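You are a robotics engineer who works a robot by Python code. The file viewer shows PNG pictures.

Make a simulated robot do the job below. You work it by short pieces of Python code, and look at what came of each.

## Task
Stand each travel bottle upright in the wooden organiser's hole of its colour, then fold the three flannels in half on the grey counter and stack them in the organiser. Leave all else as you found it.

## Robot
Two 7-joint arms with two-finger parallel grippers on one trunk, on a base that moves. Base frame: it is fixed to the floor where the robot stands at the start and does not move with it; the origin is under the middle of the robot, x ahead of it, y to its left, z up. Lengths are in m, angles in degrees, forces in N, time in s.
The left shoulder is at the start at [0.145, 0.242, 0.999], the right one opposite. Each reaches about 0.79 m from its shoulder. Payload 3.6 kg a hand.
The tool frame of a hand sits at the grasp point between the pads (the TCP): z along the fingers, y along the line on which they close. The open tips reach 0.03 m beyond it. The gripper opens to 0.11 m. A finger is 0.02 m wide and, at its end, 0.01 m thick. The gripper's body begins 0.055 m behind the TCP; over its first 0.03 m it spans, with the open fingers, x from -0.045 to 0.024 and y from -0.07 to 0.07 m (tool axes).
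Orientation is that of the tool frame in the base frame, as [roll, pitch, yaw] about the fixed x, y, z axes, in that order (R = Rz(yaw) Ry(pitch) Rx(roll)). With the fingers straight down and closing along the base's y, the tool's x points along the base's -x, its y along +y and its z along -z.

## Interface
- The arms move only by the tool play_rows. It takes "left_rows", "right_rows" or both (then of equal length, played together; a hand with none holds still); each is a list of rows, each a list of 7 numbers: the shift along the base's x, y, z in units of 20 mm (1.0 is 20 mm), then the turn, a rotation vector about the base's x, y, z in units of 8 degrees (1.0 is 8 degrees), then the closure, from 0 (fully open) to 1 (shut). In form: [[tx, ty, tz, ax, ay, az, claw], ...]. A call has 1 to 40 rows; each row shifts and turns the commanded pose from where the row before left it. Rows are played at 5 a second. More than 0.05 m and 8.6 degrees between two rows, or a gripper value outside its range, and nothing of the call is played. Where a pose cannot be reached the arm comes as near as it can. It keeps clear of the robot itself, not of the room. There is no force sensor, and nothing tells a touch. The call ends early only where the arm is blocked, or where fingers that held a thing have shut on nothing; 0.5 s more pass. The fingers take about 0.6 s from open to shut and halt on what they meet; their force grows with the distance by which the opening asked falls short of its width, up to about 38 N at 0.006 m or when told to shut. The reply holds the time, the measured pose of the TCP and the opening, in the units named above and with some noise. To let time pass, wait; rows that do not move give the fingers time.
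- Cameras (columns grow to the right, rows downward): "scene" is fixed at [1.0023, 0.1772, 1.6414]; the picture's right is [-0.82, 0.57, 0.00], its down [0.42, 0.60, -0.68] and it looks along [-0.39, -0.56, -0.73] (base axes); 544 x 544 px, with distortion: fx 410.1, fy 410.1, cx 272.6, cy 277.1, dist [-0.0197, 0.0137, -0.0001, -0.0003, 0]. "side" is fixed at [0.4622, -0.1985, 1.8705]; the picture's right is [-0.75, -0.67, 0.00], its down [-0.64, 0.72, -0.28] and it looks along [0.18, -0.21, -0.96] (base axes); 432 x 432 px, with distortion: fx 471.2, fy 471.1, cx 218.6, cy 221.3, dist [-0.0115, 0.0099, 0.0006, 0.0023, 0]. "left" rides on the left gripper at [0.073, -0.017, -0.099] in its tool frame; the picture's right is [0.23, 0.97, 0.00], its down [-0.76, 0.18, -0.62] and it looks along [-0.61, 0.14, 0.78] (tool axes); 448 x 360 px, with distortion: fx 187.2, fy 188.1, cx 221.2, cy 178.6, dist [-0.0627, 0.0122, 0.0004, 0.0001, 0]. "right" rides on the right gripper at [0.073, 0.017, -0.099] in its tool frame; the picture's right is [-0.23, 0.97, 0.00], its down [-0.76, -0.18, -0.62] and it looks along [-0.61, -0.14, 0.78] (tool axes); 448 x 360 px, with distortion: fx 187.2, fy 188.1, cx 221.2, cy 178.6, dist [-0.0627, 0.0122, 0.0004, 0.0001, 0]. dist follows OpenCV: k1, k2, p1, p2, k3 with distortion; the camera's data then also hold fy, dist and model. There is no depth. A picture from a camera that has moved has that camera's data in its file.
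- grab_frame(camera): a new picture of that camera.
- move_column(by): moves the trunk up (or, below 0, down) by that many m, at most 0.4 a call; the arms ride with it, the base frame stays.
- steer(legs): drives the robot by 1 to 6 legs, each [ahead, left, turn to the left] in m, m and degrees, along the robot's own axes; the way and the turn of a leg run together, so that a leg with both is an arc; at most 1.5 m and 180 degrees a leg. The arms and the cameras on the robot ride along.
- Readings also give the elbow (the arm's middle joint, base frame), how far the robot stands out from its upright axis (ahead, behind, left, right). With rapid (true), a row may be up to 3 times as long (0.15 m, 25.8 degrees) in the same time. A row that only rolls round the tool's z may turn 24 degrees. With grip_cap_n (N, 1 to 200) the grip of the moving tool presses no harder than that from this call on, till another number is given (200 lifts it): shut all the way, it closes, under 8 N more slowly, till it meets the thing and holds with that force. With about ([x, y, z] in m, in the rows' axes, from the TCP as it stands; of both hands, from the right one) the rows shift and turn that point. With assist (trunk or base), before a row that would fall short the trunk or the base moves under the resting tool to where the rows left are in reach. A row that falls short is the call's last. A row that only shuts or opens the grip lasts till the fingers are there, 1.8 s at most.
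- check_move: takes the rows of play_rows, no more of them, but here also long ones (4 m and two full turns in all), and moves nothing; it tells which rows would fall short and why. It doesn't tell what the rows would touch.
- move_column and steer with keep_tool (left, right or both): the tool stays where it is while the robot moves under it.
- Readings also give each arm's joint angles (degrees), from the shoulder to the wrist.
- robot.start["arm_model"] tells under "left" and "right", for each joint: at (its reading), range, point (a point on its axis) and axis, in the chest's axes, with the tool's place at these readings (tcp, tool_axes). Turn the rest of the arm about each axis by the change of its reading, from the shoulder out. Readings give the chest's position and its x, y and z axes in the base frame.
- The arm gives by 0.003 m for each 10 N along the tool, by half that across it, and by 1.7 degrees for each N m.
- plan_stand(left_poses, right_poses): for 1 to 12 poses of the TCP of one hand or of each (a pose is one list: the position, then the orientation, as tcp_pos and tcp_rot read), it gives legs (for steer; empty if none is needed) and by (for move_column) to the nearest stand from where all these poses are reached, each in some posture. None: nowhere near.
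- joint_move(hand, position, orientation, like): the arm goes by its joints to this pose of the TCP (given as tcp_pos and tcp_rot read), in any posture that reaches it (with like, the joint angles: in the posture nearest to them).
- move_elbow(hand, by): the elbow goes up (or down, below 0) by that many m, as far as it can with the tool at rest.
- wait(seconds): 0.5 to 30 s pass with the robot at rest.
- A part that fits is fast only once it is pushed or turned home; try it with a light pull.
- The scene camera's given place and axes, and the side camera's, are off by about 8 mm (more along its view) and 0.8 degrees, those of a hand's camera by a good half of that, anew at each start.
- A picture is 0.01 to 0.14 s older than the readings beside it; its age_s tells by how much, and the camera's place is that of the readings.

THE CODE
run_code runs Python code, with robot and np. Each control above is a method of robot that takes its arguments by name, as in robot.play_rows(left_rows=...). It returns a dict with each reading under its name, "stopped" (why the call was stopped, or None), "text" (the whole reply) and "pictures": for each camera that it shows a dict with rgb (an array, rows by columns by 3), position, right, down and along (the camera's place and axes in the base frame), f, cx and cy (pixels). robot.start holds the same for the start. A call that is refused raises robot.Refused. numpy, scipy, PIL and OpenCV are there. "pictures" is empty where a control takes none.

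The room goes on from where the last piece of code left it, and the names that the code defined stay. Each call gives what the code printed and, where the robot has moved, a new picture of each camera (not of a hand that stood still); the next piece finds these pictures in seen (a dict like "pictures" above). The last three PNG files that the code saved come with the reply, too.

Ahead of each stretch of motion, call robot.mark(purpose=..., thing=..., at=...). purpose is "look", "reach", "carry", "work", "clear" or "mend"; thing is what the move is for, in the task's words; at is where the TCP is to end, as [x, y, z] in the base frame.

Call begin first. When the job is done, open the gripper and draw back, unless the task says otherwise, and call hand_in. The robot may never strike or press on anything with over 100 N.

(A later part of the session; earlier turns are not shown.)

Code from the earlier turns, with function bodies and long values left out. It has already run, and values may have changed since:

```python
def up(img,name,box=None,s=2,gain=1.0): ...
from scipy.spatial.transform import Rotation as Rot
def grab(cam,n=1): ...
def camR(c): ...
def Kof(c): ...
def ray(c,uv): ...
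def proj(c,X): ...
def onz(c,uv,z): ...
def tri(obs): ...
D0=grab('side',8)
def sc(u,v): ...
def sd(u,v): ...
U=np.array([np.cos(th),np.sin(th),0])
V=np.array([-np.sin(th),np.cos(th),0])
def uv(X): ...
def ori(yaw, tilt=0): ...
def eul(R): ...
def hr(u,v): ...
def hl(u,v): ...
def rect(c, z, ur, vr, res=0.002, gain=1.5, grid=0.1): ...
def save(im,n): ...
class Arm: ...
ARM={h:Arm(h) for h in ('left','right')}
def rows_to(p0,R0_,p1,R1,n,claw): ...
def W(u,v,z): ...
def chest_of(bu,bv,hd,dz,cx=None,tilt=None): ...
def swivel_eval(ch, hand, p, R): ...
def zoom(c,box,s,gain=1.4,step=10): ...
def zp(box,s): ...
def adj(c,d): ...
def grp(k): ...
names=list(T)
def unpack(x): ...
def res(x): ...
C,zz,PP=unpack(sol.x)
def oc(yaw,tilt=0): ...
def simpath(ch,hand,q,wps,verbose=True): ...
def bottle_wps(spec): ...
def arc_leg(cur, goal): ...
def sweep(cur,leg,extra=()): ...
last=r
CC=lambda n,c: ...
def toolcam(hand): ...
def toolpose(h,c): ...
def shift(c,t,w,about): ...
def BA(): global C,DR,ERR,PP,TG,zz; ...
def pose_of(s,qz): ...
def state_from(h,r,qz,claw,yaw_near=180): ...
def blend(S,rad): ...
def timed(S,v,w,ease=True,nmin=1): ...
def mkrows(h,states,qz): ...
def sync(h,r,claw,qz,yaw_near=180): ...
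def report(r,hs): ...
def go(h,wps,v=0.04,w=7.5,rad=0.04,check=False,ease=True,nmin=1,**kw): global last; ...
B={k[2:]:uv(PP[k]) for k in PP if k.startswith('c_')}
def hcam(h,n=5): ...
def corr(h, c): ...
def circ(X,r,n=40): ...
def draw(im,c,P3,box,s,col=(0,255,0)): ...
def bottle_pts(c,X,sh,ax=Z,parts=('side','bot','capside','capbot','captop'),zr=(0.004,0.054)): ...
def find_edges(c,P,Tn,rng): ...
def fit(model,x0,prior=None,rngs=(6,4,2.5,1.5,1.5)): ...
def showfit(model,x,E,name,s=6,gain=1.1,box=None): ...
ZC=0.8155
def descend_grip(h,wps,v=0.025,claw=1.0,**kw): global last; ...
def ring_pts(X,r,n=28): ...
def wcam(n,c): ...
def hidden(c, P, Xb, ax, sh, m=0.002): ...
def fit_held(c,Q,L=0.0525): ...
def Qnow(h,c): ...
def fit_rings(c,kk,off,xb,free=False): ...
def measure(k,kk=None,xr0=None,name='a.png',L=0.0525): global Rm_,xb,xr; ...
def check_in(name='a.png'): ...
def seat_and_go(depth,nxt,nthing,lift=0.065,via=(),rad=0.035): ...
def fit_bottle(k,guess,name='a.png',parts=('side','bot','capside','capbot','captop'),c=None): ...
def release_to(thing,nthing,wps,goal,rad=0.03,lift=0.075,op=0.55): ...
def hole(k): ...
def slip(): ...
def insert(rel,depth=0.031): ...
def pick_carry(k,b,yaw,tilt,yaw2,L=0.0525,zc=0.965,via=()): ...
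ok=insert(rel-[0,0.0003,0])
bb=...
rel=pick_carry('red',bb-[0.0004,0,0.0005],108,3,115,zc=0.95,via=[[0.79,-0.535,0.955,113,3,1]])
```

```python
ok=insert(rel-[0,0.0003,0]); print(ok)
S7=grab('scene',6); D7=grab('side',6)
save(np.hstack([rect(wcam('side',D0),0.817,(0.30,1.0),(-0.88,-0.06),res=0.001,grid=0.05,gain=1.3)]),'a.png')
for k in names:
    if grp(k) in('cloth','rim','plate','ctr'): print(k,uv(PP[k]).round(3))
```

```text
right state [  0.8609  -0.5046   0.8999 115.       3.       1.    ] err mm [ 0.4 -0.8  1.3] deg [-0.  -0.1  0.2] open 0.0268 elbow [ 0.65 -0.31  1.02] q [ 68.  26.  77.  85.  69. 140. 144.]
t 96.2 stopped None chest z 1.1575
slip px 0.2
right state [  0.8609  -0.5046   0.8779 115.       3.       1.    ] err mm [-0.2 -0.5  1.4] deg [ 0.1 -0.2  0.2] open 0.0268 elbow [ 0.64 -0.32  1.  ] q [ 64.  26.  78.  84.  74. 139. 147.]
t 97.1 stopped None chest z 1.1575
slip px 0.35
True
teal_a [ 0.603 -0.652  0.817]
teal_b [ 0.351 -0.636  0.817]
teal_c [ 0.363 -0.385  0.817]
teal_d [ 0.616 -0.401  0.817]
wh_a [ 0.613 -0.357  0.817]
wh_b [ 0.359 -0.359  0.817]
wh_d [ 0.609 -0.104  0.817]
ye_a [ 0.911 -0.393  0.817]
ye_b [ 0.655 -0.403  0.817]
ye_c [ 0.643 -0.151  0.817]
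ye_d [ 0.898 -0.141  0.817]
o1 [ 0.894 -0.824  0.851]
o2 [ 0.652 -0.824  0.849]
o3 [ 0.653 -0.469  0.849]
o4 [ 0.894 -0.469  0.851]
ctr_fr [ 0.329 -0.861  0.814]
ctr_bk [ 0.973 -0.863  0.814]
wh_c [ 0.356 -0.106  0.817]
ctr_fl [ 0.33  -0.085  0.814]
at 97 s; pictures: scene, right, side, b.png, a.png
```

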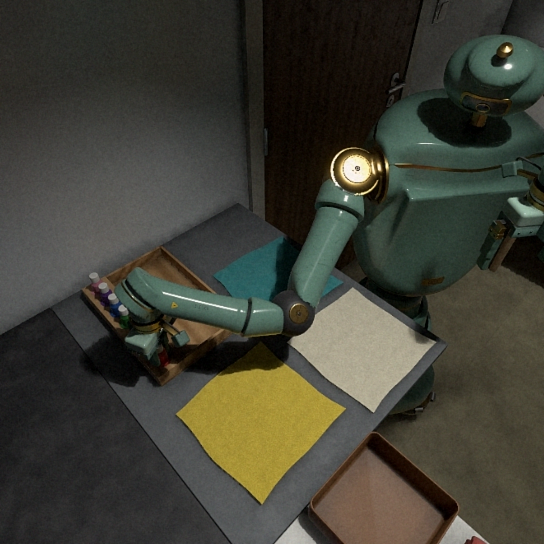

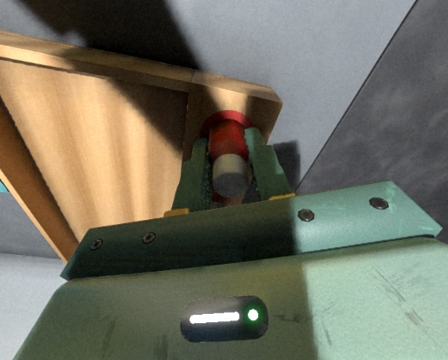

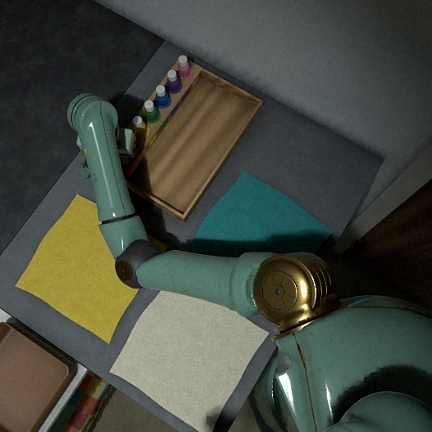

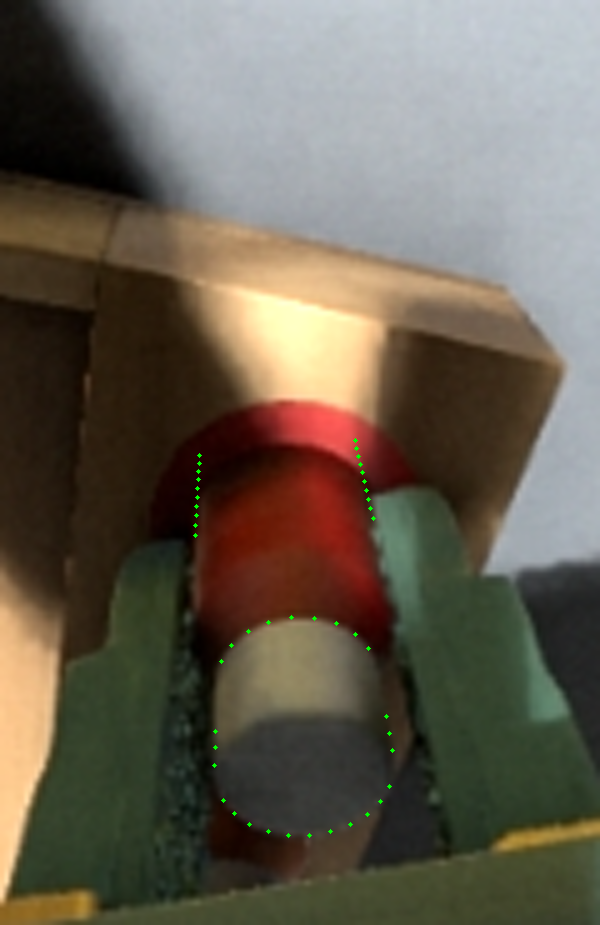

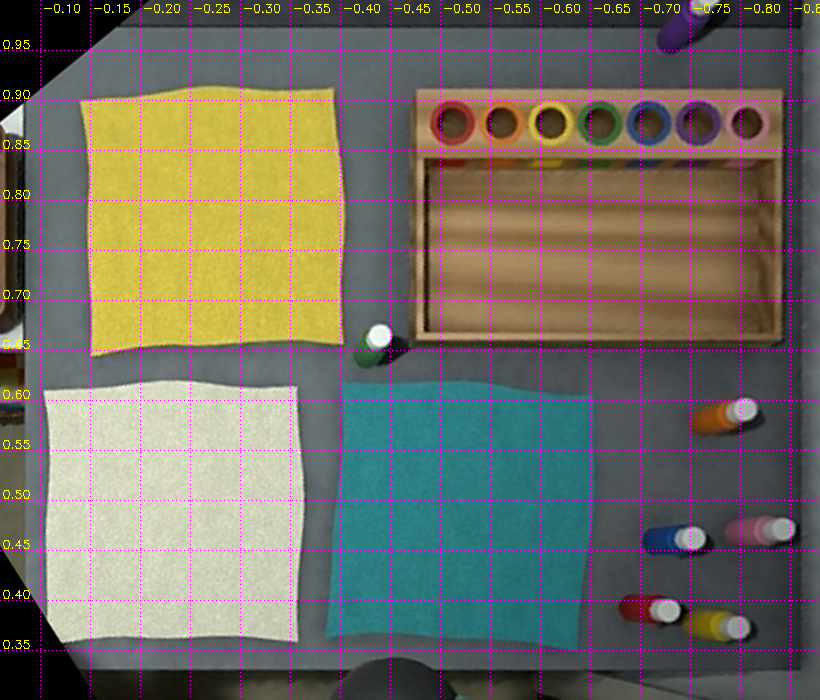

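```python
def chest(b,dz=0.15): return chest_of(b[0],b[1],b[2],dz,0.1274-0.42*dz,20.6-69.5*dz)
def step(hand,q,ch,p,R,bias=0):
    A=ARM[hand];pc,Rc=ch;mid=A.rng.mean(1); half=(A.rng[:,1]-A.rng[:,0])/2
    _,_,_,J=A.fk(q,True); N=np.linalg.svd(J)[2][-1]; g=-(((q-mid)/half)**7/half)@N; q=q+N*np.clip(g*600,-4,4)
    q,e,P=A.ik(Rc.T@(p-pc),Rc.T@R.as_matrix(),q,30); return q,e,P@Rc.T+pc
def swivel(hand,q,ch,dz):
    A=ARM[hand];pc,Rc=ch;p,R,P=A.fk(q); z0=(Rc@P[3])[2]
    for i in range(200):
        _,_,P,J=A.fk(q,True); N=np.linalg.svd(J)[2][-1]; zc=(Rc@P[3])[2]
        if (zc-z0)*np.sign(dz)>=abs(dz): break
        zn=(Rc@A.fk(q+N)[2][3])[2]; N=N*np.sign((zn-zc)*dz)
        q2,e,P2=A.ik(p,R,q+N*1.5)
        if e>1e-3 or ((Rc@P2[3])[2]-zc)*np.sign(dz)<2e-4: break
        q=q2
    return q
def segd(a,b,c,d):
    t=np.linspace(0,1,12)[:,None]; return np.linalg.norm((a+(b-a)*t)[:,None]-(c+(d-c)*t)[None],axis=2).min()
class Sim:
    def __init__(s,b,qs,dz=0.15): s.b=np.array(b,float); s.q={h:np.array(q,float) for h,q in qs.items()}; s.dz=dz; s.yaw={'left':234,'right':115}
    def copy(s): o=Sim(s.b,s.q,s.dz); o.yaw=dict(s.yaw); return o
    def pose(s,h):
        pc,Rc=chest(s.b,s.dz); p,R,P=ARM[h].fk(s.q[h]); return Rc@p+pc,Rot.from_matrix(Rc@R),P@Rc.T+pc
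    def show(s,nm,e=0,vm=0):
        o='%-9s e%.3f vmin %.2f'%(nm,e,vm); PS={h:s.pose(h)[2] for h in s.q}
        for h in('left','right'): o+=' | el %s q %s'%(uv(PS[h][3]).round(2),s.q[h].round(0).astype(int))
        o+=' arms %.2f'%min(segd(PS['left'][i],PS['left'][j],PS['right'][k],PS['right'][l]) for i,j in((1,3),(3,5)) for k,l in((1,3),(3,5)))
        print(o)
    def to(s,nm,L=None,R=None,show=True):
        em=0;vm=0
        for h,st_ in(('left',L),('right',R)):
            if st_ is None: continue
            p,R0_,_=s.pose(h); p1,R1_=pose_of(st_,0.03); w=(R1_*R0_.inv()).as_rotvec(); n=int(max(2,np.linalg.norm(p1-p)/0.03,np.degrees(np.linalg.norm(w))/8))
            for i in range(1,n+1):
                s.q[h],e,P=step(h,s.q[h],chest(s.b,s.dz),p+(p1-p)*i/n,Rot.from_rotvec(w*i/n)*R0_); em=max(em,e); vm=min(vm,(P[3:6]@V).min())
        if show: s.show(nm,em,vm)
    def drive(s,b,keep=()):
        ps={h:s.pose(h) for h in keep}; b0=s.b.copy(); em=0;vm=0
        for i in range(1,16):
            s.b=b0+(np.array(b)-b0)*i/15
            for h in keep: s.q[h],e,P=step(h,s.q[h],chest(s.b,s.dz),*ps[h][:2]); em=max(em,e)
            vm=min(vm,(s.pose('right')[2][3:6]@V).min())
        s.show('drive',em,vm)
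    def elbow(s,h,dz): s.q[h]=swivel(h,s.q[h],chest(s.b,s.dz),dz); s.show('elbow')
bnow=np.r_[uv(np.r_[last['robot x, y, heading'][:2],0])[:2],last['robot x, y, heading'][2]-9.2]; print(bnow)
sim0=Sim(bnow,{h:last[h+'_joint angles'] for h in('left','right')})
def two(u,vc,z,tl,tr,hw=0.095,yl=180,yr=180): return dict(L=[u,vc+hw,z,yl,tl,0],R=[u,vc-hw,z,yr,tr,0])
def plan(s,SWT=(0.02,-0.37,0),SY=(0.15,-0.28,0),SO=(0.14,-0.41,-15),el=None):
    s.to('lift',R=[0.86,-0.505,0.95,115,3,0]); s.to('hover',R=[0.62,-0.60,0.96,175,0,0])
    if el: s.elbow('right',el)
    s.drive(SWT,keep=('right',))
    for nm,vc,tl,tr in(('teal',-0.52,(10,30),(-10,5)),('white',-0.232,(-10,5),(10,30))):
        s.to(nm+'_hov',**two(0.605,vc,0.88,tl[0],tr[0]),show=False); s.to(nm+'_far',**two(0.605,vc,0.817,tl[0],tr[0])); s.to(nm+'_mid',**two(0.485,vc,0.93,np.mean(tl),np.mean(tr))); s.to(nm+'_near',**two(0.365,vc,0.825,tl[1],tr[1])); s.to(nm+'_up',**two(0.39,vc,0.89,tl[1],tr[1]))
    s.to('ready',**two(0.55,-0.32,0.92,25,25)); s.drive(SY)
    s.to('ye_far',**two(0.895,-0.27,0.82,35,35)); s.to('ye_mid',**two(0.775,-0.27,0.93,38,38)); s.to('ye_near',**two(0.655,-0.27,0.83,40,40)); s.to('ye_cr',**two(0.77,-0.27,0.82,20,20)); s.to('ye_up',**two(0.70,-0.30,1.0,25,25))
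    s.drive(SO)
    def org(): s.to('org_hi',**two(0.68,-0.647,0.97,25,25)); s.to('org_lo',**two(0.80,-0.647,0.83,28,28)); s.to('org_up',**two(0.76,-0.647,0.92,25,25),show=False)
    org()
    for nm,vc,tl,tr in(('teal',-0.52,0,0),('white',-0.232,-12,5)):
        s.to(nm+'_hov',**two(0.48,vc,0.90,tl,tr)); s.to(nm+'_cr',**two(0.475,vc,0.82,tl,tr)); s.to(nm+'_up',**two(0.52,vc,0.99,tl,tr)); org()
plan(sim0.copy())
```

```text
[ 0.13490898 -0.33791627 55.        ]
lift      e0.000 vmin -0.50 | el [0.09 0.07 1.37] q [145  11 -99 104 164 -99 116] | el [ 0.66 -0.3   1.07] q [ 80  28  74  85  56 142 139] arms 0.40
hover     e0.000 vmin -0.60 | el [0.09 0.07 1.37] q [145  11 -99 104 164 -99 116] | el [ 0.68 -0.32  1.19] q [108  32  84 130  50 106  44] arms 0.39
drive     e0.028 vmin -0.61 | el [ 0.33 -0.1   1.37] q [145  11 -99 104 164 -99 116] | el [ 0.39 -0.52  1.06] q [ 77 -20  35  66  62 161  90] arms 0.32
teal_far  e0.000 vmin -0.61 | el [ 0.41 -0.2   1.12] q [  95   -8 -109   53  111  -80   87] | el [ 0.36 -0.55  0.99] q [ 63 -13  28  58  85 150 102] arms 0.17
teal_mid  e0.092 vmin -0.62 | el [ 0.4  -0.15  1.24] q [ 117    1 -109  101  108  -85  127] | el [ 0.27 -0.51  0.9 ] q [ 38 -20  12 116  72 161  79] arms 0.17
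teal_near e0.034 vmin -0.60 | el [ 0.41 -0.2   1.11] q [  95   -8 -115  118   88 -111  169] | el [ 0.1  -0.51  0.86] q [  5 -20   7 141  86 161  84] arms 0.15
teal_up   e0.071 vmin -0.59 | el [ 0.41 -0.18  1.16] q [ 103   -4 -106  120   97 -113  164] | el [ 0.14 -0.51  0.86] q [ 12 -20   3 141  79 161  83] arms 0.16
white_far e0.008 vmin -0.49 | el [ 0.39 -0.01  1.09] q [  87   27  -89   58  122 -107   65] | el [ 0.33 -0.49  0.97] q [ 57 -20 -27  59 139 124 169] arms 0.21
white_mid e0.026 vmin -0.56 | el [0.32 0.1  1.15] q [ 101   51  -91  110  128 -110   95] | el [ 0.34 -0.56  0.95] q [ 57  -5 -53 104 131 161 169] arms 0.22
white_near e0.008 vmin -0.57 | el [0.26 0.14 1.1 ] q [ 83  63 -97 139  92 -97 109] | el [ 0.18 -0.55  0.85] q [ 22  -6 -66 120  91 157 167] arms 0.21
white_up  e0.003 vmin -0.52 | el [0.27 0.13 1.13] q [  94   62  -93  138  109 -103  108] | el [ 0.15 -0.48  0.87] q [ 16 -20 -55 122  73 161 140] arms 0.21
ready     e0.004 vmin -0.50 | el [0.36 0.05 1.13] q [  94   40  -89  116   91 -101  109] | el [ 0.27 -0.5   0.91] q [ 40 -20 -22 107  90 161 124] arms 0.19
drive     e0.000 vmin -0.49 | el [0.49 0.14 1.13] q [  94   40  -89  116   91 -101  109] | el [ 0.4  -0.41  0.91] q [ 40 -20 -22 107  90 161 124] arms 0.19
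ye_far    e0.001 vmin -0.43 | el [ 0.53 -0.02  1.06] q [ 82   9 -85  47  66 -63  67] | el [ 0.48 -0.42  0.99] q [ 62 -20   8  45 136  73 169] arms 0.19
ye_mid    e0.000 vmin -0.42 | el [0.52 0.09 1.1 ] q [ 89  29 -85 100  73 -95 102] | el [ 0.42 -0.42  0.92] q [ 44 -17 -13  98 121 120 149] arms 0.19
ye_near   e0.000 vmin -0.45 | el [0.48 0.11 1.04] q [  76   34  -95  121   55 -104  125] | el [ 0.28 -0.45  0.85] q [ 14 -11 -24 119 124 107 162] arms 0.19
ye_cr     e0.000 vmin -0.45 | el [0.52 0.05 1.07] q [ 83  22 -88  80  83 -87  87] | el [ 0.43 -0.44  0.93] q [ 46 -14 -12  78 130 119 154] arms 0.19
ye_up     e0.000 vmin -0.61 | el [0.53 0.07 1.17] q [ 104   26  -86  105  105 -109  114] | el [ 0.51 -0.61  1.03] q [ 72  20 -46 109 152 161 166] arms 0.19
drive     e0.000 vmin -0.82 | el [ 0.59 -0.17  1.17] q [ 104   26  -86  105  105 -109  114] | el [ 0.4  -0.82  1.03] q [ 72  20 -46 109 152 161 166] arms 0.19
org_hi    e0.000 vmin -0.82 | el [ 0.59 -0.26  1.18] q [ 105    8  -93   90  106 -110  132] | el [ 0.38 -0.82  0.99] q [ 61  19 -27  99 161 142 144] arms 0.19
org_lo    e0.000 vmin -0.79 | el [ 0.57 -0.3   1.08] q [ 87   2 -93  55  78 -85 101] | el [ 0.41 -0.7   0.98] q [ 60  -5  -5  55 157  93 145] arms 0.19
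teal_hov  e0.039 vmin -0.83 | el [ 0.59 -0.16  1.14] q [  98   27  -96  131  118 -104  152] | el [ 0.33 -0.83  0.95] q [ 52  27 -52 130 161 161 169] arms 0.20
teal_cr   e0.000 vmin -0.83 | el [ 0.59 -0.16  1.08] q [  86   27 -101  128  101 -102  150] | el [ 0.31 -0.82  0.93] q [ 46  25 -53 123 159 160 165] arms 0.19
teal_up   e0.082 vmin -0.83 | el [ 0.59 -0.14  1.21] q [ 112   30  -90  124  136 -108  143] | el [ 0.37 -0.83  0.99] q [ 62  23 -48 126 161 161 166] arms 0.21
org_hi    e0.000 vmin -0.83 | el [ 0.59 -0.26  1.18] q [ 106    8  -94   90  106 -110  132] | el [ 0.38 -0.82  0.99] q [ 61  19 -26  99 160 143 143] arms 0.19
org_lo    e0.000 vmin -0.79 | el [ 0.57 -0.3   1.08] q [ 87   1 -94  55  78 -84 101] | el [ 0.41 -0.7   0.98] q [ 60  -5  -5  55 156  93 144] arms 0.19
white_hov e0.048 vmin -0.72 | el [0.37 0.1  1.15] q [  93   94  -93  141  129 -109   96] | el [ 0.37 -0.59  0.94] q [ 48 -20 -64  99 137 161 169] arms 0.24
white_cr  e0.015 vmin -0.58 | el [0.39 0.1  1.14] q [  85   90 -103  138  106  -91   90] | el [ 0.33 -0.57  0.91] q [ 38 -20 -67  95 125 161 169] arms 0.22
white_up  e0.066 vmin -0.61 | el [0.4  0.09 1.16] q [ 103   89  -81  133  157 -132  110] | el [ 0.44 -0.61  1.03] q [ 72 -20 -59  90 160 161 169] arms 0.25
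org_hi    e0.003 vmin -0.81 | el [ 0.59 -0.26  1.16] q [ 101    8  -88   90  105 -116  134] | el [ 0.38 -0.81  0.98] q [ 61  18 -25  99 157 144 141] arms 0.19
org_lo    e0.000 vmin -0.79 | el [ 0.57 -0.3   1.07] q [ 85   2 -88  55  75 -87 101] | el [ 0.41 -0.7   0.98] q [ 60  -6  -3  55 155  93 144] arms 0.19
at 97 s; pictures: none, as the robot has not moved
```

```python
plan(sim0.copy(),el=0.3)
```

```text
lift      e0.000 vmin -0.50 | el [0.09 0.07 1.37] q [145  11 -99 104 164 -99 116] | el [ 0.66 -0.3   1.07] q [ 80  28  74  85  56 142 139] arms 0.40
hover     e0.000 vmin -0.60 | el [0.09 0.07 1.37] q [145  11 -99 104 164 -99 116] | el [ 0.68 -0.32  1.19] q [108  32  84 130  50 106  44] arms 0.39
elbow     e0.000 vmin 0.00 | el [0.09 0.07 1.37] q [145  11 -99 104 164 -99 116] | el [ 0.56 -0.43  1.41] q [170  26  84 130  33  40  96] arms 0.39
drive     e0.015 vmin -0.61 | el [ 0.33 -0.1   1.37] q [145  11 -99 104 164 -99 116] | el [ 0.38 -0.52  1.27] q [129 -20 144  67  22  83 137] arms 0.16
teal_far  e0.000 vmin -0.61 | el [ 0.41 -0.2   1.12] q [  95   -8 -109   53  111  -80   87] | el [ 0.41 -0.53  1.18] q [109 -18 142  58  25  77 136] arms 0.17
teal_mid  e0.058 vmin -0.69 | el [ 0.4  -0.15  1.24] q [ 117    1 -109  101  108  -85  127] | el [ 0.36 -0.52  1.31] q [137 -20 144 102  36  75 107] arms 0.19
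teal_near e0.067 vmin -0.71 | el [ 0.41 -0.2   1.11] q [  95   -8 -115  118   88 -111  169] | el [ 0.38 -0.52  1.26] q [125 -20 144 137  90  67  48] arms 0.24
teal_up   e0.067 vmin -0.71 | el [ 0.41 -0.18  1.16] q [ 103   -4 -106  120   97 -113  164] | el [ 0.35 -0.52  1.33] q [140 -20 144 136  74  62  64] arms 0.22
white_far e0.096 vmin -0.52 | el [ 0.39 -0.01  1.09] q [  87   27  -89   58  122 -107   65] | el [ 0.39 -0.52  1.07] q [ 89 -20 144   5  21  88 169] arms 0.28
white_mid e0.283 vmin -0.52 | el [0.32 0.1  1.15] q [ 101   51  -91  110  128 -110   95] | el [ 0.4  -0.52  1.15] q [104 -20 144   5 -12 122 169] arms 0.33
white_near e0.372 vmin -0.52 | el [0.26 0.14 1.1 ] q [ 83  63 -97 139  92 -97 109] | el [ 0.39 -0.52  1.06] q [ 87 -20 144   5 -18 119 169] arms 0.37
white_up  e0.349 vmin -0.52 | el [0.27 0.13 1.13] q [  94   62  -93  138  109 -103  108] | el [ 0.4  -0.52  1.11] q [ 97 -20 144   5 -13 129 169] arms 0.37
ready     e0.177 vmin -0.52 | el [0.36 0.05 1.13] q [  94   40  -89  116   91 -101  109] | el [ 0.4  -0.52  1.13] q [101 -20 144   5   1 113 164] arms 0.26
drive     e0.000 vmin -0.51 | el [0.49 0.14 1.13] q [  94   40  -89  116   91 -101  109] | el [ 0.53 -0.43  1.13] q [101 -20 144   5   1 113 164] arms 0.26
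ye_far    e0.038 vmin -0.47 | el [ 0.53 -0.02  1.06] q [ 82   9 -85  47  66 -63  67] | el [ 0.53 -0.47  1.08] q [ 85 -15  74   5  90  55 169] arms 0.22
ye_mid    e0.128 vmin -0.46 | el [0.52 0.09 1.1 ] q [ 89  29 -85 100  73 -95 102] | el [ 0.53 -0.42  1.16] q [ 96 -20   7   5 131  98 169] arms 0.20
ye_near   e0.207 vmin -0.41 | el [0.48 0.11 1.04] q [  76   34  -95  121   55 -104  125] | el [ 0.52 -0.4   1.09] q [ 83 -20 -27   5 161 101 169] arms 0.23
ye_cr     e0.082 vmin -0.40 | el [0.52 0.05 1.07] q [ 83  22 -88  80  83 -87  87] | el [ 0.52 -0.4   1.11] q [ 86 -20 -24   5 161  95 169] arms 0.15
ye_up     e0.150 vmin -0.40 | el [0.53 0.07 1.17] q [ 104   26  -86  105  105 -109  114] | el [ 0.52 -0.4   1.2 ] q [105 -20 -39   5 161 132 155] arms 0.15
drive     e0.000 vmin -0.62 | el [ 0.59 -0.17  1.17] q [ 104   26  -86  105  105 -109  114] | el [ 0.46 -0.62  1.2 ] q [105 -20 -39   5 161 132 155] arms 0.15
org_hi    e0.163 vmin -0.62 | el [ 0.59 -0.26  1.18] q [ 105    8  -93   90  106 -110  132] | el [ 0.47 -0.62  1.18] q [101 -20 -40   5 161 118 151] arms 0.06
org_lo    e0.034 vmin -0.75 | el [ 0.57 -0.3   1.08] q [ 87   2 -93  55  78 -85 101] | el [ 0.46 -0.71  1.1 ] q [ 86  -7   3   5 161  69 150] arms 0.19
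teal_hov  e0.203 vmin -0.75 | el [ 0.59 -0.16  1.14] q [  98   27  -96  131  118 -104  152] | el [ 0.46 -0.61  1.11] q [ 88 -20 -55   5 161 161 118] arms 0.19
teal_cr   e0.192 vmin -0.62 | el [ 0.59 -0.16  1.08] q [  86   27 -101  128  101 -102  150] | el [ 0.45 -0.61  1.06] q [ 78 -20 -44   5 161 142 134] arms 0.19
teal_up   e0.181 vmin -0.62 | el [ 0.59 -0.14  1.21] q [ 112   30  -90  124  136 -108  143] | el [ 0.47 -0.62  1.18] q [101 -20 -50   5 161 161 118] arms 0.19
org_hi    e0.163 vmin -0.64 | el [ 0.59 -0.26  1.18] q [ 106    8  -94   90  106 -110  132] | el [ 0.47 -0.62  1.18] q [101 -20 -40   5 161 118 151] arms 0.06
org_lo    e0.034 vmin -0.75 | el [ 0.57 -0.3   1.08] q [ 87   1 -94  55  78 -84 101] | el [ 0.46 -0.71  1.1 ] q [ 86  -7   3   5 161  69 150] arms 0.19
white_hov e0.078 vmin -0.73 | el [0.37 0.1  1.15] q [  93   94  -93  141  129 -109   96] | el [ 0.37 -0.59  0.94] q [ 48 -20 -64  99 137 161 169] arms 0.24
white_cr  e0.015 vmin -0.58 | el [0.39 0.1  1.14] q [  85   90 -103  138  106  -91   90] | el [ 0.33 -0.57  0.91] q [ 38 -20 -67  95 125 161 169] arms 0.22
white_up  e0.066 vmin -0.61 | el [0.4  0.09 1.16] q [ 103   89  -81  133  157 -132  110] | el [ 0.44 -0.61  1.03] q [ 72 -20 -59  90 160 161 169] arms 0.25
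org_hi    e0.003 vmin -0.81 | el [ 0.59 -0.26  1.16] q [ 101    8  -88   90  105 -116  134] | el [ 0.38 -0.81  0.98] q [ 61  18 -25  99 157 144 141] arms 0.19
org_lo    e0.000 vmin -0.79 | el [ 0.57 -0.3   1.07] q [ 85   2 -88  55  75 -87 101] | el [ 0.41 -0.7   0.98] q [ 60  -6  -3  55 155  93 144] arms 0.19
at 97 s; pictures: none, as the robot has not moved
```

```python
def family(hand,ch,state,n=60,seed=0):
    pc,Rc=ch; A=ARM[hand]; p,R=pose_of(state,0.03); pl=Rc.T@(p-pc); Rl=Rc.T@R.as_matrix(); rs=np.random.RandomState(seed); out={}
    for i in range(n):
        q0=np.array([rs.uniform(20,130),rs.uniform(-15,70),rs.uniform(-140,140),rs.uniform(40,130),rs.uniform(-150,150),rs.choice([-1,1])*rs.uniform(50,140),rs.uniform(-150,150)])
        q,e,P=A.ik(pl,Rl,q0,50)
        if e<1e-3:
            key=(np.sign(q[5]),int(round(q[2]/25))); m=np.minimum(q-A.rng[:,0],A.rng[:,1]-q).min()
            if key not in out or m>out[key][0]: out[key]=(m,q,uv(Rc@P[3]+pc))
    for k in sorted(out): print('   m%3.0f'%out[k][0],out[k][1].round(0).astype(int),'el',out[k][2].round(2))
for nm,b,dz,s_ in [('teal near',(0.02,-0.37,0),0.15,[0.365,-0.615,0.82,180,5,0]),('white far',(0.02,-0.37,0),0.15,[0.605,-0.33,0.82,180,10,0]),('org hi',(0.14,-0.41,-15),0.15,[0.68,-0.745,0.97,180,25,0]),('org lo',(0.14,-0.41,-15),0.15,[0.80,-0.745,0.83,180,28,0]),('teal near hi trunk',(0.08,-0.37,0),0.3,[0.365,-0.615,0.82,180,10,0])]:
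    print(nm); family('right',chest(b,dz),s_,120)
```

```text
teal near
   m  3 [ 122   52 -144  139   82  -66  107] el [ 0.3  -0.85  1.21]
   m  5 [  96   63 -113  139   88  -87  106] el [ 0.27 -0.88  1.13]
   m  5 [  86   65 -102  139   89  -92  105] el [ 0.26 -0.88  1.11]
   m  5 [  70   65  -84  139   92 -101  106] el [ 0.24 -0.88  1.08]
   m  5 [  39   59  -50  139   97 -121  107] el [ 0.21 -0.87  1.  ]
   m  5 [  22   45  -28  139  106 -147  113] el [ 0.18 -0.82  0.93]
   m  3 [-47 144  19 139  73 -45 113] el [ 0.33 -0.79  1.27]
   m  5 [ 118   55 -139  139 -135   70 -112] el [ 0.3  -0.86  1.19]
   m  5 [ 108   60 -127  139 -139   79 -119] el [ 0.28 -0.87  1.16]
   m  5 [  89   64 -106  139 -145   91 -128] el [ 0.26 -0.88  1.11]
   m  5 [  69   65  -83  139 -151  102 -137] el [ 0.24 -0.88  1.07]
   m  4 [  48   62  -60  139 -160  114 -149] el [ 0.22 -0.87  1.03]
   m  4 [ 18  39 -22 139 152 160 157] el [ 0.16 -0.8   0.91]
   m  3 [ -46  144   19  139 -130   45  -90] el [ 0.33 -0.79  1.27]
white far
   m  8 [ 110  -14 -139   57  137  -59   76] el [ 0.4  -0.52  1.18]
   m 17 [ 100   -6 -116   57  116  -75   86] el [ 0.41 -0.55  1.14]
   m 20 [ 86  -3 -89  57  96 -94  91] el [ 0.4  -0.57  1.08]
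   m 20 [ 84  -3 -87  57  95 -96  91] el [ 0.4  -0.57  1.07]
   m 15 [  69   -8  -56   57   73 -115   89] el [ 0.37 -0.54  1.01]
   m  7 [  60  -16  -36   57   54 -122   81] el [ 0.34 -0.51  0.98]
   m  7 [ 110  -14 -140   57  -73   58 -136] el [ 0.4  -0.52  1.18]
   m 17 [  99   -6 -114   57 -109   76 -137] el [ 0.41 -0.55  1.13]
   m 20 [  87   -3  -92   57 -137   92 -145] el [ 0.41 -0.57  1.08]
   m 17 [  83   -3  -84   57 -147   98 -149] el [ 0.4  -0.57  1.06]
org hi
   m  6 [ 137   29 -141   98  114  -46   56] el [ 0.36 -0.86  1.3 ]
   m 21 [ 128   36 -126   98  107  -59   62] el [ 0.35 -0.89  1.26]
   m 46 [102  42 -89  98 100 -87  69] el [ 0.35 -0.91  1.16]
   m 46 [ 89  41 -72  98  98 -99  70] el [ 0.35 -0.91  1.11]
   m 43 [  72   32  -46   98   95 -121   73] el [ 0.36 -0.87  1.04]
   m 33 [  66   27  -37   98   93 -131   74] el [ 0.37 -0.85  1.01]
   m  5 [  57    7  -12   98   89 -159   75] el [ 0.39 -0.76  0.96]
   m  4 [  57  -19   13   98   52 -160   44] el [ 0.41 -0.63  0.97]
   m  5 [ 137   28 -142   98  -89   45 -147] el [ 0.36 -0.85  1.31]
   m 16 [ 113   41 -104   98 -121   76 -156] el [ 0.35 -0.91  1.2 ]
   m  9 [  99   42  -86   98 -133   89 -163] el [ 0.35 -0.91  1.15]
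   m 13 [ 59  13 -19  98 145 151 129] el [ 0.38 -0.79  0.97]
   m  4 [ 57 -19  12  98  91 160  83] el [ 0.41 -0.63  0.97]
   m  4 [ 57 -19  13  98  91 160  83] el [ 0.41 -0.63  0.97]
   m  3 [ -52  144   54   98 -105   59 -149] el [ 0.35 -0.89  1.26]
org lo
   m  3 [ 108   10 -144   55  129  -33   31] el [ 0.45 -0.78  1.17]
   m 16 [ 104   14 -131   55  115  -40   37] el [ 0.44 -0.8   1.15]
   m 42 [  93   19 -105   55   96  -54   42] el [ 0.43 -0.82  1.11]
   m 43 [ 85  20 -87  55  85 -64  42] el [ 0.42 -0.82  1.08]
   m 35 [ 68  12 -44  55  61 -83  36] el [ 0.41 -0.78  1.01]
   m 26 [ 62   3 -21  55  45 -90  28] el [ 0.41 -0.74  0.98]
   m 22 [ 61  -1 -12  55  38 -92  23] el [ 0.41 -0.72  0.98]
   m  9 [ 61 -14  15  55  15 -92   8] el [ 0.42 -0.66  0.98]
   m  4 [ 108   10 -143   55  -70   34 -166] el [ 0.45 -0.78  1.17]
   m  8 [ 106   12 -137   55  -78   37 -164] el [ 0.45 -0.79  1.16]
   m  5 [  93   19 -103   55 -115   55 -167] el [ 0.43 -0.82  1.11]
   m 13 [ 60 -10   6  55 147  93 138] el [ 0.42 -0.68  0.98]
   m 10 [ 61 -13  13  55 142  92 135] el [ 0.42 -0.67  0.98]
teal near hi trunk
   m  5 [  81   44 -142  120   48  -58  122] el [ 0.33 -0.81  1.25]
   m 24 [  66   53 -122  120   52  -67  110] el [ 0.29 -0.84  1.21]
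   m 24 [ 40  57 -91 120  55 -78  98] el [ 0.23 -0.86  1.16]
   m 24 [ 28  56 -76 120  56 -83  93] el [ 0.2  -0.86  1.14]
   m 24 [  6  49 -48 120  56 -94  83] el [ 0.14 -0.83  1.09]
   m 24 [ -14   21  -14  120   48 -111   58] el [ 0.06 -0.72  1.01]
   m 24 [ -17    5   -3  120   41 -114   43] el [ 0.04 -0.64  1.  ]
   m  4 [ -14  -19   14  120   25 -111   15] el [ 0.06 -0.52  1.01]
   m 19 [-17  -4   3 120 140 114 138] el [ 0.04 -0.59  1.  ]
   m  5 [-15 -18  13 120 133 112 124] el [ 0.05 -0.52  1.01]
at 97 s; pictures: none, as the robot has not moved
```

```python
def trunk(s,dz):
    ps={h:s.pose(h) for h in s.q}; d0=s.dz
    for i in range(1,6):
        s.dz=d0+(dz-d0)*i/5
        for h in s.q: s.q[h],e,P=step(h,s.q[h],chest(s.b,s.dz),ps[h][0]+[0,0,s.dz-d0],ps[h][1])
def fold(s,nm,uf,un,vc,tl,tr):
    s.to(nm+'_hov',**two(uf,vc,0.88,tl[0],tr[0]),show=False); s.to(nm+'_far',**two(uf,vc,0.817,tl[0],tr[0])); s.to(nm+'_mid',**two((uf+un)/2,vc,0.93,np.mean(tl),np.mean(tr))); s.to(nm+'_near',**two(un,vc,0.825,tl[1],tr[1])); s.to(nm+'_up',**two(un+0.05,vc,0.90,tl[1]-5,tr[1]-5))
def org(s): s.to('org_hi',**two(0.69,-0.647,0.965,12,12)); s.to('org_lo',**two(0.80,-0.647,0.83,28,28)); s.to('org_up',**two(0.76,-0.647,0.91,22,22))
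s=sim0.copy(); s.dz=0.15; trunk(s,0.25)
s.b=np.array([0.03,-0.25,0]); ch=chest(s.b,s.dz); p,R=pose_of([0.55,-0.40,1.0,180,15,0],0.03)
q,e,P=ARM['right'].ik(ch[1].T@(p-ch[0]),ch[1].T@R.as_matrix(),[45,0,-30,90,55,-110,65]); s.q['right']=q; s.show('ready',e)
fold(s,'white',0.605,0.365,-0.232,(10,30),(10,30))
s.to('rdy',**two(0.47,-0.30,0.91,20,20)); s.drive((0.03,-0.39,-10))
fold(s,'teal',0.605,0.365,-0.52,(18,30),(18,35))
s.to('rdy',**two(0.50,-0.42,1.02,25,25)); trunk(s,0.14); s.drive((0.15,-0.28,0))
fold(s,'ye',0.895,0.655,-0.272,(35,40),(35,40)); s.to('ye_cr',**two(0.77,-0.272,0.82,20,20)); s.to('ye_up',**two(0.72,-0.33,1.0,20,20))
s.drive((0.14,-0.41,-15)); org(s)
for nm,vc,tl,tr in(('teal',-0.52,0,20),('white',-0.232,-12,15)):
    s.to(nm+'_hov',**two(0.48,vc,0.88,tl,tr)); s.to(nm+'_cr',**two(0.475,vc,0.82,tl,tr)); s.to(nm+'_up',**two(0.56,vc,0.99,tl+10,tr)); org(s)
```

```text
ready     e0.000 vmin 0.00 | el [0.33 0.02 1.44] q [ 129   11  -94   97  160 -109  119] | el [ 0.3  -0.54  1.05] q [  46   12  -29   99   98 -161  106] arms 0.30
white_far e0.000 vmin -0.47 | el [0.36 0.04 1.14] q [ 73  13 -98  56  92 -73  70] | el [ 0.31 -0.47  1.06] q [ 50  -1 -41  51  53 -98  62] arms 0.19
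white_mid e0.000 vmin -0.50 | el [0.35 0.14 1.21] q [  85   33 -104  113   82  -89  114] | el [ 0.23 -0.5   0.99] q [  30    4  -36  110   67 -146   98] arms 0.19
white_near e0.000 vmin -0.59 | el [0.31 0.13 1.11] q [  65   31 -116  125   48 -102  144] | el [ 0.14 -0.59  0.96] q [  13   22  -61  122   30 -114  100] arms 0.19
white_up  e0.000 vmin -0.57 | el [0.33 0.14 1.17] q [  77   34 -107  127   69  -99  132] | el [ 0.17 -0.53  0.96] q [  17   11  -45  123   53 -138   98] arms 0.19
rdy       e0.000 vmin -0.56 | el [0.36 0.08 1.18] q [  80   21 -101  107   81  -96  122] | el [ 0.2  -0.56  0.98] q [  23   15  -32  117   67 -139   90] arms 0.19
drive     e0.000 vmin -0.72 | el [ 0.42 -0.13  1.18] q [  80   21 -101  107   81  -96  122] | el [ 0.14 -0.72  0.98] q [  23   15  -32  117   67 -139   90] arms 0.19
teal_far  e0.000 vmin -0.70 | el [ 0.4  -0.19  1.13] q [ 70   8 -96  59  77 -76  93] | el [ 0.26 -0.69  1.05] q [ 48   6 -41  56  51 -87  45] arms 0.19
teal_mid  e0.000 vmin -0.76 | el [ 0.42 -0.14  1.18] q [  81   18  -99  106   83 -104  135] | el [ 0.17 -0.76  1.  ] q [  30   21  -34  113   63 -122   73] arms 0.19
teal_near e0.000 vmin -0.80 | el [ 0.38 -0.18  1.1 ] q [  65   10 -114  112   66 -115  162] | el [ 0.02 -0.8   0.99] q [  2  36 -43 126  26 -86  70] arms 0.19
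teal_up   e0.000 vmin -0.80 | el [ 0.41 -0.15  1.15] q [  74   16 -103  115   80 -113  151] | el [ 0.09 -0.78  0.98] q [  16   27  -36  127   52 -114   73] arms 0.19
rdy       e0.000 vmin -0.75 | el [ 0.4  -0.04  1.23] q [  88   38  -91  123   95 -110  130] | el [ 0.24 -0.65  1.02] q [  41   -2  -35  109   82 -161  102] arms 0.19
drive     e0.000 vmin -0.71 | el [0.5  0.14 1.12] q [  95   40  -92  132   98 -116  141] | el [ 0.47 -0.56  0.94] q [  57   12  -51  118  100 -159  124] arms 0.19
ye_far    e0.000 vmin -0.51 | el [ 0.53 -0.01  1.05] q [ 82  10 -82  50  64 -67  68] | el [ 0.52 -0.51  1.  ] q [ 70   2 -49  48  43 -77  58] arms 0.19
ye_mid    e0.000 vmin -0.56 | el [0.52 0.09 1.08] q [ 88  28 -81 101  75 -99 102] | el [ 0.48 -0.55  0.95] q [  59    9  -40   99   58 -126   86] arms 0.19
ye_near   e0.000 vmin -0.60 | el [0.48 0.11 1.02] q [  74   34  -91  122   56 -107  124] | el [ 0.39 -0.6   0.88] q [  38   19  -52  120   42 -120   96] arms 0.19
ye_up     e0.000 vmin -0.59 | el [0.51 0.1  1.07] q [  85   32  -83  115   76 -107  115] | el [ 0.44 -0.55  0.91] q [  48    9  -39  113   62 -139   96] arms 0.19
ye_cr     e0.000 vmin -0.55 | el [0.52 0.05 1.04] q [ 81  22 -81  82  82 -93  88] | el [ 0.48 -0.54  0.94] q [  57    7  -41   80   62 -119   79] arms 0.19
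ye_up     e0.000 vmin -0.62 | el [0.54 0.03 1.15] q [ 102   18  -80   93  111 -116  111] | el [ 0.52 -0.62  1.04] q [  77   23  -45  102  120 -157  121] arms 0.19
drive     e0.000 vmin -0.84 | el [ 0.6  -0.21  1.15] q [ 102   18  -80   93  111 -116  111] | el [ 0.4  -0.84  1.04] q [  77   23  -45  102  120 -157  121] arms 0.19
org_hi    e0.000 vmin -0.82 | el [ 0.59 -0.27  1.15] q [ 102    8  -85   78  117 -116  123] | el [ 0.41 -0.8   1.02] q [  72   15  -30   83  112 -161   89] arms 0.19
org_lo    e0.000 vmin -0.76 | el [ 0.58 -0.29  1.07] q [ 87   3 -89  58  76 -89 103] | el [ 0.41 -0.75  0.97] q [ 63   6 -27  58  51 -92  32] arms 0.19
org_up    e0.000 vmin -0.76 | el [ 0.59 -0.28  1.11] q [  94    6  -84   69   94 -106  112] | el [ 0.42 -0.76  0.99] q [  66    6  -20   71   64 -124   48] arms 0.19
teal_hov  e0.002 vmin -0.85 | el [ 0.6  -0.16  1.11] q [  94   27  -93  132  116 -108  154] | el [ 0.32 -0.85  0.95] q [  53   31  -57  141  109 -154  131] arms 0.20
teal_cr   e0.000 vmin -0.84 | el [ 0.59 -0.16  1.06] q [  85   27  -97  129  104 -106  152] | el [ 0.25 -0.82  0.88] q [  33   27  -50  138   84 -147  109] arms 0.20
teal_up   e0.000 vmin -0.86 | el [ 0.59 -0.14  1.2 ] q [ 113   30  -89  124  130 -114  147] | el [ 0.4  -0.85  1.06] q [  81   27  -57  125  127 -148  127] arms 0.19
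org_hi    e0.000 vmin -0.86 | el [ 0.59 -0.27  1.16] q [ 103    8  -87   78  117 -114  122] | el [ 0.41 -0.82  1.03] q [  75   20  -38   83  110 -149   83] arms 0.19
org_lo    e0.000 vmin -0.80 | el [ 0.58 -0.29  1.07] q [ 87   3 -90  58  78 -88 103] | el [ 0.41 -0.77  0.98] q [ 65   9 -33  58  55 -90  35] arms 0.19
org_up    e0.000 vmin -0.78 | el [ 0.59 -0.28  1.11] q [  95    6  -86   69   94 -105  111] | el [ 0.42 -0.78  0.99] q [  68   10  -28   71   70 -121   51] arms 0.19
white_hov e0.004 vmin -0.77 | el [0.37 0.1  1.14] q [  87   94  -88  141  126 -106   95] | el [ 0.44 -0.6   1.01] q [  73  -19  -84  100  106 -142  150] arms 0.19
white_cr  e0.000 vmin -0.61 | el [0.38 0.1  1.13] q [ 80  92 -96 139 108 -93  90] | el [ 0.42 -0.61  0.97] q [  63  -17  -88   98   91 -136  141] arms 0.21
white_up  e0.000 vmin -0.61 | el [0.4  0.09 1.15] q [  99   89  -73  133  148 -128  106] | el [ 0.47 -0.61  1.15] q [ 101  -20  -79   84  118 -124  130] arms 0.20
org_hi    e0.000 vmin -0.87 | el [ 0.59 -0.27  1.14] q [ 100    7  -82   78  116 -119  124] | el [ 0.4  -0.87  1.09] q [  88   30  -62   83  111 -123   73] arms 0.19
org_lo    e0.000 vmin -0.86 | el [ 0.57 -0.29  1.06] q [ 85   3 -85  58  74 -91 102] | el [ 0.41 -0.8   1.02] q [ 74  17 -58  58  70 -80  41] arms 0.19
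org_up    e0.000 vmin -0.83 | el [ 0.59 -0.28  1.09] q [  91    6  -80   69   92 -109  112] | el [ 0.41 -0.83  1.05] q [  79   22  -55   71   85 -104   55] arms 0.19
at 97 s; pictures: none, as the robot has not moved
```

```python
def pose_of(s,qz):
    R=oc(s[3],s[4])
    if len(s)>6: R=Rot.from_rotvec(-U*np.radians(s[6]))*R   # lean>0: wrist toward +v
    return W(*s[:3])-qz*R.as_matrix()[:,2],R
def two(u,vc,z,tl,tr,hw=0.095,ll=0,lr=0): return dict(L=[u,vc+hw,z,180,tl,0,ll],R=[u,vc-hw,z,180,tr,0,lr])
def base_clear(b): 
    g=W(b[0],b[1],0); sweep([g[0],g[1],b[2]+9.2],[0,0,0])
SW,SY,ST,SO=(0.01,-0.24,0),(0.14,-0.28,0),(0.05,-0.23,-22),(0.13,-0.37,-12)
for b in (SW,SY,ST,SO): base_clear(b)
s=sim0.copy(); s.to('lift',R=[0.86,-0.505,0.96,115,3,0])
q0=s.q['right'].copy(); ch=chest(s.b)
def robot_pose(b,x,y,z,tilt):
    h=np.radians(b[2]); return [b[0]+x*np.cos(h)-y*np.sin(h),b[1]+x*np.sin(h)+y*np.cos(h),z,180+b[2],tilt,0]
for xyz in [(0.55,-0.2,1.02,15),(0.52,-0.2,1.1,25)]:
    p,R=pose_of(robot_pose(s.b,*xyz),0.03); q1,e,P=ARM['right'].ik(ch[1].T@(p-ch[0]),ch[1].T@R.as_matrix(),[100,25,-90,95,105,-100,90]); print('target',e,q1.round(0))
    for f in np.linspace(0,1,9):
        p_,R_,P=ARM['right'].fk(q0+(q1-q0)*f); print('  tcp',uv(ch[1]@p_+ch[0]).round(2),'el',uv(ch[1]@P[3]+ch[0]).round(2),'wr',uv(ch[1]@P[5]+ch[0]).round(2))
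s.q['right']=q1; s.drive(SW)
fold(s,'white',0.605,0.365,-0.232,(0,20),(0,20))
s.to('rdy',**two(0.62,-0.232,0.91,25,25)); s.drive(SY)
fold(s,'ye',0.895,0.655,-0.272,(36,40),(36,40)); s.drive(ST)
fold(s,'teal',0.605,0.365,-0.52,(5,25),(12,20)); s.to('cr',**two(0.475,-0.52,0.82,5,5))
s.to('up',**two(0.56,-0.52,0.99,5,5,ll=10,lr=10)); s.drive(SO)
def org(s): s.to('org_hi',**two(0.69,-0.615,0.965,2,2,ll=15,lr=15)); s.to('org_lo',**two(0.80,-0.615,0.83,28,28,ll=15,lr=15)); s.to('org_up',**two(0.75,-0.6,0.92,20,20,ll=12,lr=12))
org(s)
```

```text
{'bin': 0.208, 'pedal': 0.195, 'leg': 0.154, 'wall': 0.33} min v of extras [] end [ 0.048 -0.235]
{'bin': 0.078, 'pedal': 0.06, 'leg': 0.029, 'wall': 0.29} min v of extras [] end [ 0.183 -0.254]
{'bin': 0.219, 'pedal': 0.208, 'leg': 0.075, 'wall': 0.308} min v of extras [] end [ 0.086 -0.219]
{'bin': 0.055, 'pedal': 0.067, 'leg': 0.038, 'wall': 0.177} min v of extras [] end [ 0.187 -0.344]
lift      e0.000 vmin -0.50 | el [0.09 0.07 1.37] q [145  11 -99 104 164 -99 116] | el [ 0.67 -0.3   1.08] q [ 82  28  74  85  54 142 138] arms 0.40
target 4.501932527150154e-05 [ 110.   43.  -88.  103.  120. -108.   94.]
  tcp [ 0.86 -0.5   0.99] el [ 0.67 -0.3   1.08] wr [ 0.86 -0.49  1.18]
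  tcp [ 0.88 -0.57  1.15] el [ 0.67 -0.3   1.1 ] wr [ 0.83 -0.45  1.29]
  tcp [ 0.87 -0.56  1.36] el [ 0.67 -0.3   1.13] wr [ 0.79 -0.39  1.37]
  tcp [ 0.8  -0.45  1.55] el [ 0.67 -0.3   1.15] wr [ 0.74 -0.32  1.43]
  tcp [ 0.69 -0.26  1.64] el [ 0.67 -0.3   1.16] wr [ 0.68 -0.24  1.45]
  tcp [ 0.58 -0.06  1.57] el [ 0.67 -0.3   1.18] wr [ 0.63 -0.17  1.43]
  tcp [0.52 0.06 1.4 ] el [ 0.67 -0.3   1.18] wr [ 0.6  -0.11  1.38]
  tcp [0.54 0.07 1.19] el [ 0.68 -0.31  1.19] wr [ 0.58 -0.07  1.32]
  tcp [ 0.61 -0.01  1.05] el [ 0.68 -0.32  1.2 ] wr [ 0.58 -0.05  1.23]
target 9.42211997703908e-06 [ 120.   48.  -86.  114.  123. -111.  103.]
  tcp [ 0.86 -0.5   0.99] el [ 0.67 -0.3   1.08] wr [ 0.86 -0.49  1.18]
  tcp [ 0.88 -0.58  1.16] el [ 0.67 -0.3   1.11] wr [ 0.83 -0.46  1.3 ]
  tcp [ 0.85 -0.59  1.37] el [ 0.68 -0.31  1.14] wr [ 0.78 -0.42  1.39]
  tcp [ 0.76 -0.5   1.57] el [ 0.68 -0.31  1.16] wr [ 0.71 -0.36  1.45]
  tcp [ 0.63 -0.32  1.66] el [ 0.68 -0.31  1.19] wr [ 0.65 -0.29  1.47]
  tcp [ 0.51 -0.13  1.61] el [ 0.68 -0.32  1.2 ] wr [ 0.59 -0.23  1.46]
  tcp [ 0.47 -0.    1.45] el [ 0.68 -0.33  1.22] wr [ 0.56 -0.17  1.43]
  tcp [0.51 0.03 1.26] el [ 0.68 -0.34  1.23] wr [ 0.54 -0.13  1.37]
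  tcp [ 0.59 -0.04  1.13] el [ 0.68 -0.35  1.23] wr [ 0.54 -0.1   1.3 ]
drive     e0.000 vmin -0.69 | el [0.32 0.03 1.37] q [145  11 -99 104 164 -99 116] | el [ 0.31 -0.69  1.23] q [ 120   48  -86  114  123 -111  103] arms 0.21
white_far e0.000 vmin -0.53 | el [0.4  0.05 1.12] q [  95   14 -104   63  118  -88   74] | el [ 0.4  -0.52  1.09] q [ 88  13 -91  61 111 -97  78] arms 0.19
white_mid e0.000 vmin -0.61 | el [0.37 0.13 1.21] q [ 114   30 -107  113  113  -89  109] | el [ 0.38 -0.61  1.17] q [ 104   29  -95  112  113 -102  115] arms 0.19
white_near e0.000 vmin -0.61 | el [0.39 0.11 1.14] q [ 101   25 -121  138   78  -95  151] | el [ 0.38 -0.59  1.1 ] q [  92   26 -111  136   82 -106  150] arms 0.19
white_up  e0.000 vmin -0.61 | el [0.37 0.14 1.2 ] q [ 112   31 -111  131   99  -89  129] | el [ 0.38 -0.61  1.16] q [ 102   30 -101  130  102 -102  133] arms 0.19
rdy       e0.000 vmin -0.61 | el [0.39 0.11 1.17] q [ 104   25 -104   93   92  -82   97] | el [ 0.39 -0.58  1.13] q [ 96  24 -92  91  90 -92  98] arms 0.19
drive     e0.000 vmin -0.62 | el [0.52 0.07 1.17] q [ 104   25 -104   93   92  -82   97] | el [ 0.52 -0.62  1.13] q [ 96  24 -92  91  90 -92  98] arms 0.19
ye_far    e0.000 vmin -0.52 | el [ 0.53 -0.03  1.08] q [  87    6 -100   42   75  -55   67] | el [ 0.52 -0.51  1.06] q [ 84   3 -90  39  69 -58  65] arms 0.19
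ye_mid    e0.000 vmin -0.63 | el [0.51 0.08 1.16] q [ 102   27 -102   97   76  -82  104] | el [ 0.52 -0.63  1.12] q [ 93  25 -90  96  74 -91 103] arms 0.19
ye_near   e0.000 vmin -0.65 | el [0.5  0.1  1.09] q [  89   30 -110  118   56  -94  132] | el [ 0.49 -0.65  1.05] q [  80   29 -100  117   56 -101  127] arms 0.19
ye_up     e0.000 vmin -0.65 | el [0.51 0.1  1.14] q [ 100   31 -103  111   75  -89  116] | el [ 0.51 -0.65  1.1 ] q [ 90  29 -92 110  75 -99 115] arms 0.19
drive     e0.000 vmin -0.71 | el [ 0.53 -0.02  1.14] q [ 100   31 -103  111   75  -89  116] | el [ 0.25 -0.71  1.1 ] q [ 90  29 -92 110  75 -99 115] arms 0.19
teal_far  e0.000 vmin -0.68 | el [ 0.5  -0.15  1.1 ] q [ 91   5 -99  61 109 -91 107] | el [ 0.28 -0.67  1.08] q [ 85  20 -85  59  99 -84  42] arms 0.19
teal_mid  e0.000 vmin -0.76 | el [ 0.51 -0.15  1.2 ] q [ 110    5 -102   97  116 -100  145] | el [ 0.18 -0.76  1.13] q [ 95  47 -85 106 106 -95  66] arms 0.19
teal_near e0.009 vmin -0.79 | el [ 0.43 -0.26  1.21] q [ 116  -20 -124  104  104  -81  169] | el [ 0.07 -0.79  1.09] q [ 77  66 -90 130  76 -78  70] arms 0.19
teal_up   e0.000 vmin -0.79 | el [ 0.46 -0.21  1.25] q [ 122   -7 -116  106  113  -84  157] | el [ 0.12 -0.78  1.12] q [ 90  57 -86 121 101 -93  71] arms 0.19
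cr        e0.000 vmin -0.77 | el [ 0.5  -0.17  1.16] q [ 104    2 -116   89  111  -78  131] | el [ 0.2  -0.74  1.09] q [ 85  40 -89  94 103 -93  61] arms 0.19
up        e0.000 vmin -0.74 | el [ 0.51 -0.1   1.23] q [ 116   15 -102   86  126  -87  117] | el [ 0.27 -0.69  1.18] q [ 106   24  -90   74  122 -115   65] arms 0.19
drive     e0.000 vmin -0.78 | el [ 0.56 -0.16  1.23] q [ 116   15 -102   86  126  -87  117] | el [ 0.43 -0.78  1.18] q [ 106   24  -90   74  122 -115   65] arms 0.19
org_hi    e0.000 vmin -0.79 | el [ 0.57 -0.2   1.19] q [107   9 -96  70 126 -86  98] | el [ 0.43 -0.79  1.18] q [ 106   25  -95   71  122 -118   72] arms 0.19
org_lo    e0.000 vmin -0.79 | el [ 0.56 -0.23  1.1 ] q [  93    3 -106   57   82  -59   99] | el [ 0.43 -0.76  1.08] q [ 86  20 -91  58  73 -72  53] arms 0.19
org_up    e0.000 vmin -0.79 | el [ 0.57 -0.2   1.17] q [ 104    9 -102   73  100  -76  104] | el [ 0.42 -0.79  1.13] q [ 95  26 -88  74  93 -95  64] arms 0.19
at 97 s; pictures: none, as the robot has not moved
```

```python
from scipy.optimize import minimize
A=ARM['right']; ch=chest(bnow)
def jpath(qa,qb,n=9):
    o=[A.fk(qa+(qb-qa)*f) for f in np.linspace(0,1,n)]
    T_=np.array([uv(ch[1]@x[0]+ch[0]) for x in o]); E_=np.array([uv(ch[1]@x[2][3]+ch[0]) for x in o]); W_=np.array([uv(ch[1]@x[2][5]+ch[0]) for x in o])
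    d=T_[-1]-T_[0]; t=np.clip((T_-T_[0])@d/(d@d+1e-9),0,1); dev=np.linalg.norm(T_-T_[0]-t[:,None]*d,axis=1).max(); sink=min(T_[0,2],T_[-1,2])-T_[:,2].min()
    return T_,E_,W_,dev,sink,np.linalg.norm(np.diff(T_,axis=0),axis=1).sum()
s=sim0.copy(); s.to('lift',R=[0.86,-0.50,0.97,118,8,0]); qa=s.q['right'].copy()
p,R=pose_of(robot_pose(bnow,0.58,-0.16,0.98,20),0.03); qb,e,P=A.ik(ch[1].T@(p-ch[0]),ch[1].T@R.as_matrix(),[100,25,-90,85,105,-100,90]); print(qb.round(0),e,uv(p).round(3))
def cost(m):
    c=0
    for a,b in((qa,m),(m,qb)):
        T_,E_,W_,dev,sink,L=jpath(a,b); c+=L+20*max(0,dev-0.14)+30*max(0,sink-0.0)+20*max(0,1.02-E_[:,2].min())+20*max(0,1.1-W_[:,2].min())+0.002*np.abs(b-a).max()+0.0005*np.abs(b-a).sum()
    return c+0.1*np.maximum(0,A.rng[:,0]+12-m).sum()+0.1*np.maximum(0,m-A.rng[:,1]+12).sum()+0.05*max(0,25-m[3])+0.05*max(0,20-abs(m[5]))
for m0 in ([80,20,0,45,80,20,110],[80,20,0,45,80,-25,110],[80,25,60,50,60,-25,100]):
    o=minimize(cost,m0,method='Nelder-Mead',options=dict(maxfev=700,xatol=0.5,fatol=1e-3,initial_simplex=np.vstack([m0,m0+20*np.eye(7)]))); m=o.x
    print(m.round(0),round(o.fun,2),[np.round(jpath(a,b)[3:],2) for a,b in((qa,m),(m,qb))],jpath(qa,m)[0][-1].round(2))
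```

```text
lift      e0.000 vmin -0.49 | el [0.09 0.07 1.37] q [145  11 -99 104 164 -99 116] | el [ 0.66 -0.29  1.07] q [ 80  25  70  88  56 139 137] arms 0.40
[ 104.   37.  -89.  100.  107. -101.   95.] 8.517033700356073e-05 [0.593 0.037 1.008]
[ 136.   30. -121.   25.  133.   20.  131.] 3.22 [array([0.14, 0.  , 0.94]), array([0.16, 0.  , 0.76])] [ 0.94 -0.03  1.55]
[ 158.   40. -115.   23.  145.  -39.   33.] 3.03 [array([0.14, 0.  , 1.08]), array([0.14, 0.  , 0.8 ])] [ 0.92 -0.18  1.62]
[ 52.  84.   1.  25. 152. -65. 122.] 2.5 [array([0.14, 0.  , 0.63]), array([0.14, 0.  , 0.82])] [ 1.07 -0.51  1.2 ]
at 97 s; pictures: none, as the robot has not moved
```

```python
r=release_to('red travel bottle',None,[[0.85,-0.46,1.07,135,25,0.55]],None,rad=0.04,lift=0.085)
p,R=pose_of(robot_pose(bnow,0.56,-0.18,1.06,20),0.03)
qb,e,P=A.ik(ch[1].T@(p-ch[0]),ch[1].T@R.as_matrix(),[100,25,-90,85,105,-100,90]); print(qb.round(0),e)
robot.mark(purpose='reach',thing='white flannel',at=[float(a) for a in p])
try:
    r=robot.joint_move(hand='right',position=[float(a) for a in p],orientation=eul(R),like=[float(a) for a in qb]); last=r; print(r['text'])
except robot.Refused as ex: print('refused',ex)
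```

```text
opened 0.0498
right state [  0.85  -0.46   1.07 135.    25.     0.55] err mm [ 0.9 -0.6  2. ] deg [-0.1 -0.   0.1] open 0.0498 elbow [ 0.63 -0.23  1.08] q [ 82.  15.  56. 103.  56. 134. 123.]
t 99.9 stopped None chest z 1.1575
[ 114.   40.  -87.  102.  120. -109.   97.] 9.157956399012028e-05
time_s: 107.9
left_tcp_pos: [0.3524, 0.0005, 1.162]
left_tcp_rot: [179.7, 0.3, -116.0]
left_opening: 0.11
left_joint angles: [145.5, 11.2, -98.7, 103.7, 163.7, -99.1, 116.1]
left_elbow: [0.0771, 0.0859, 1.3722]
right_tcp_pos: [0.589, 0.1051, 1.0873]
right_tcp_rot: [-179.8, 19.9, -115.8]
right_opening: 0.0498
right_joint angles: [114.7, 40.1, -88.3, 103.1, 120.4, -108.7, 97.7]
right_elbow: [0.7132, -0.194, 1.219]
trunk travel left (down, up): [-0.27, 0.493]
robot x, y, heading: [0.1872, -0.312, 64.2]
stands out: [0.57, 0.28, 0.33, 0.48]
chest position: [0.2178, -0.2515, 1.1562]
chest axes: [[0.4304, 0.8852, -0.1766], [-0.8993, 0.4373, 0.0002], [0.0774, 0.1587, 0.9843]]
at 108 s; pictures: scene, right, side, b.png
```

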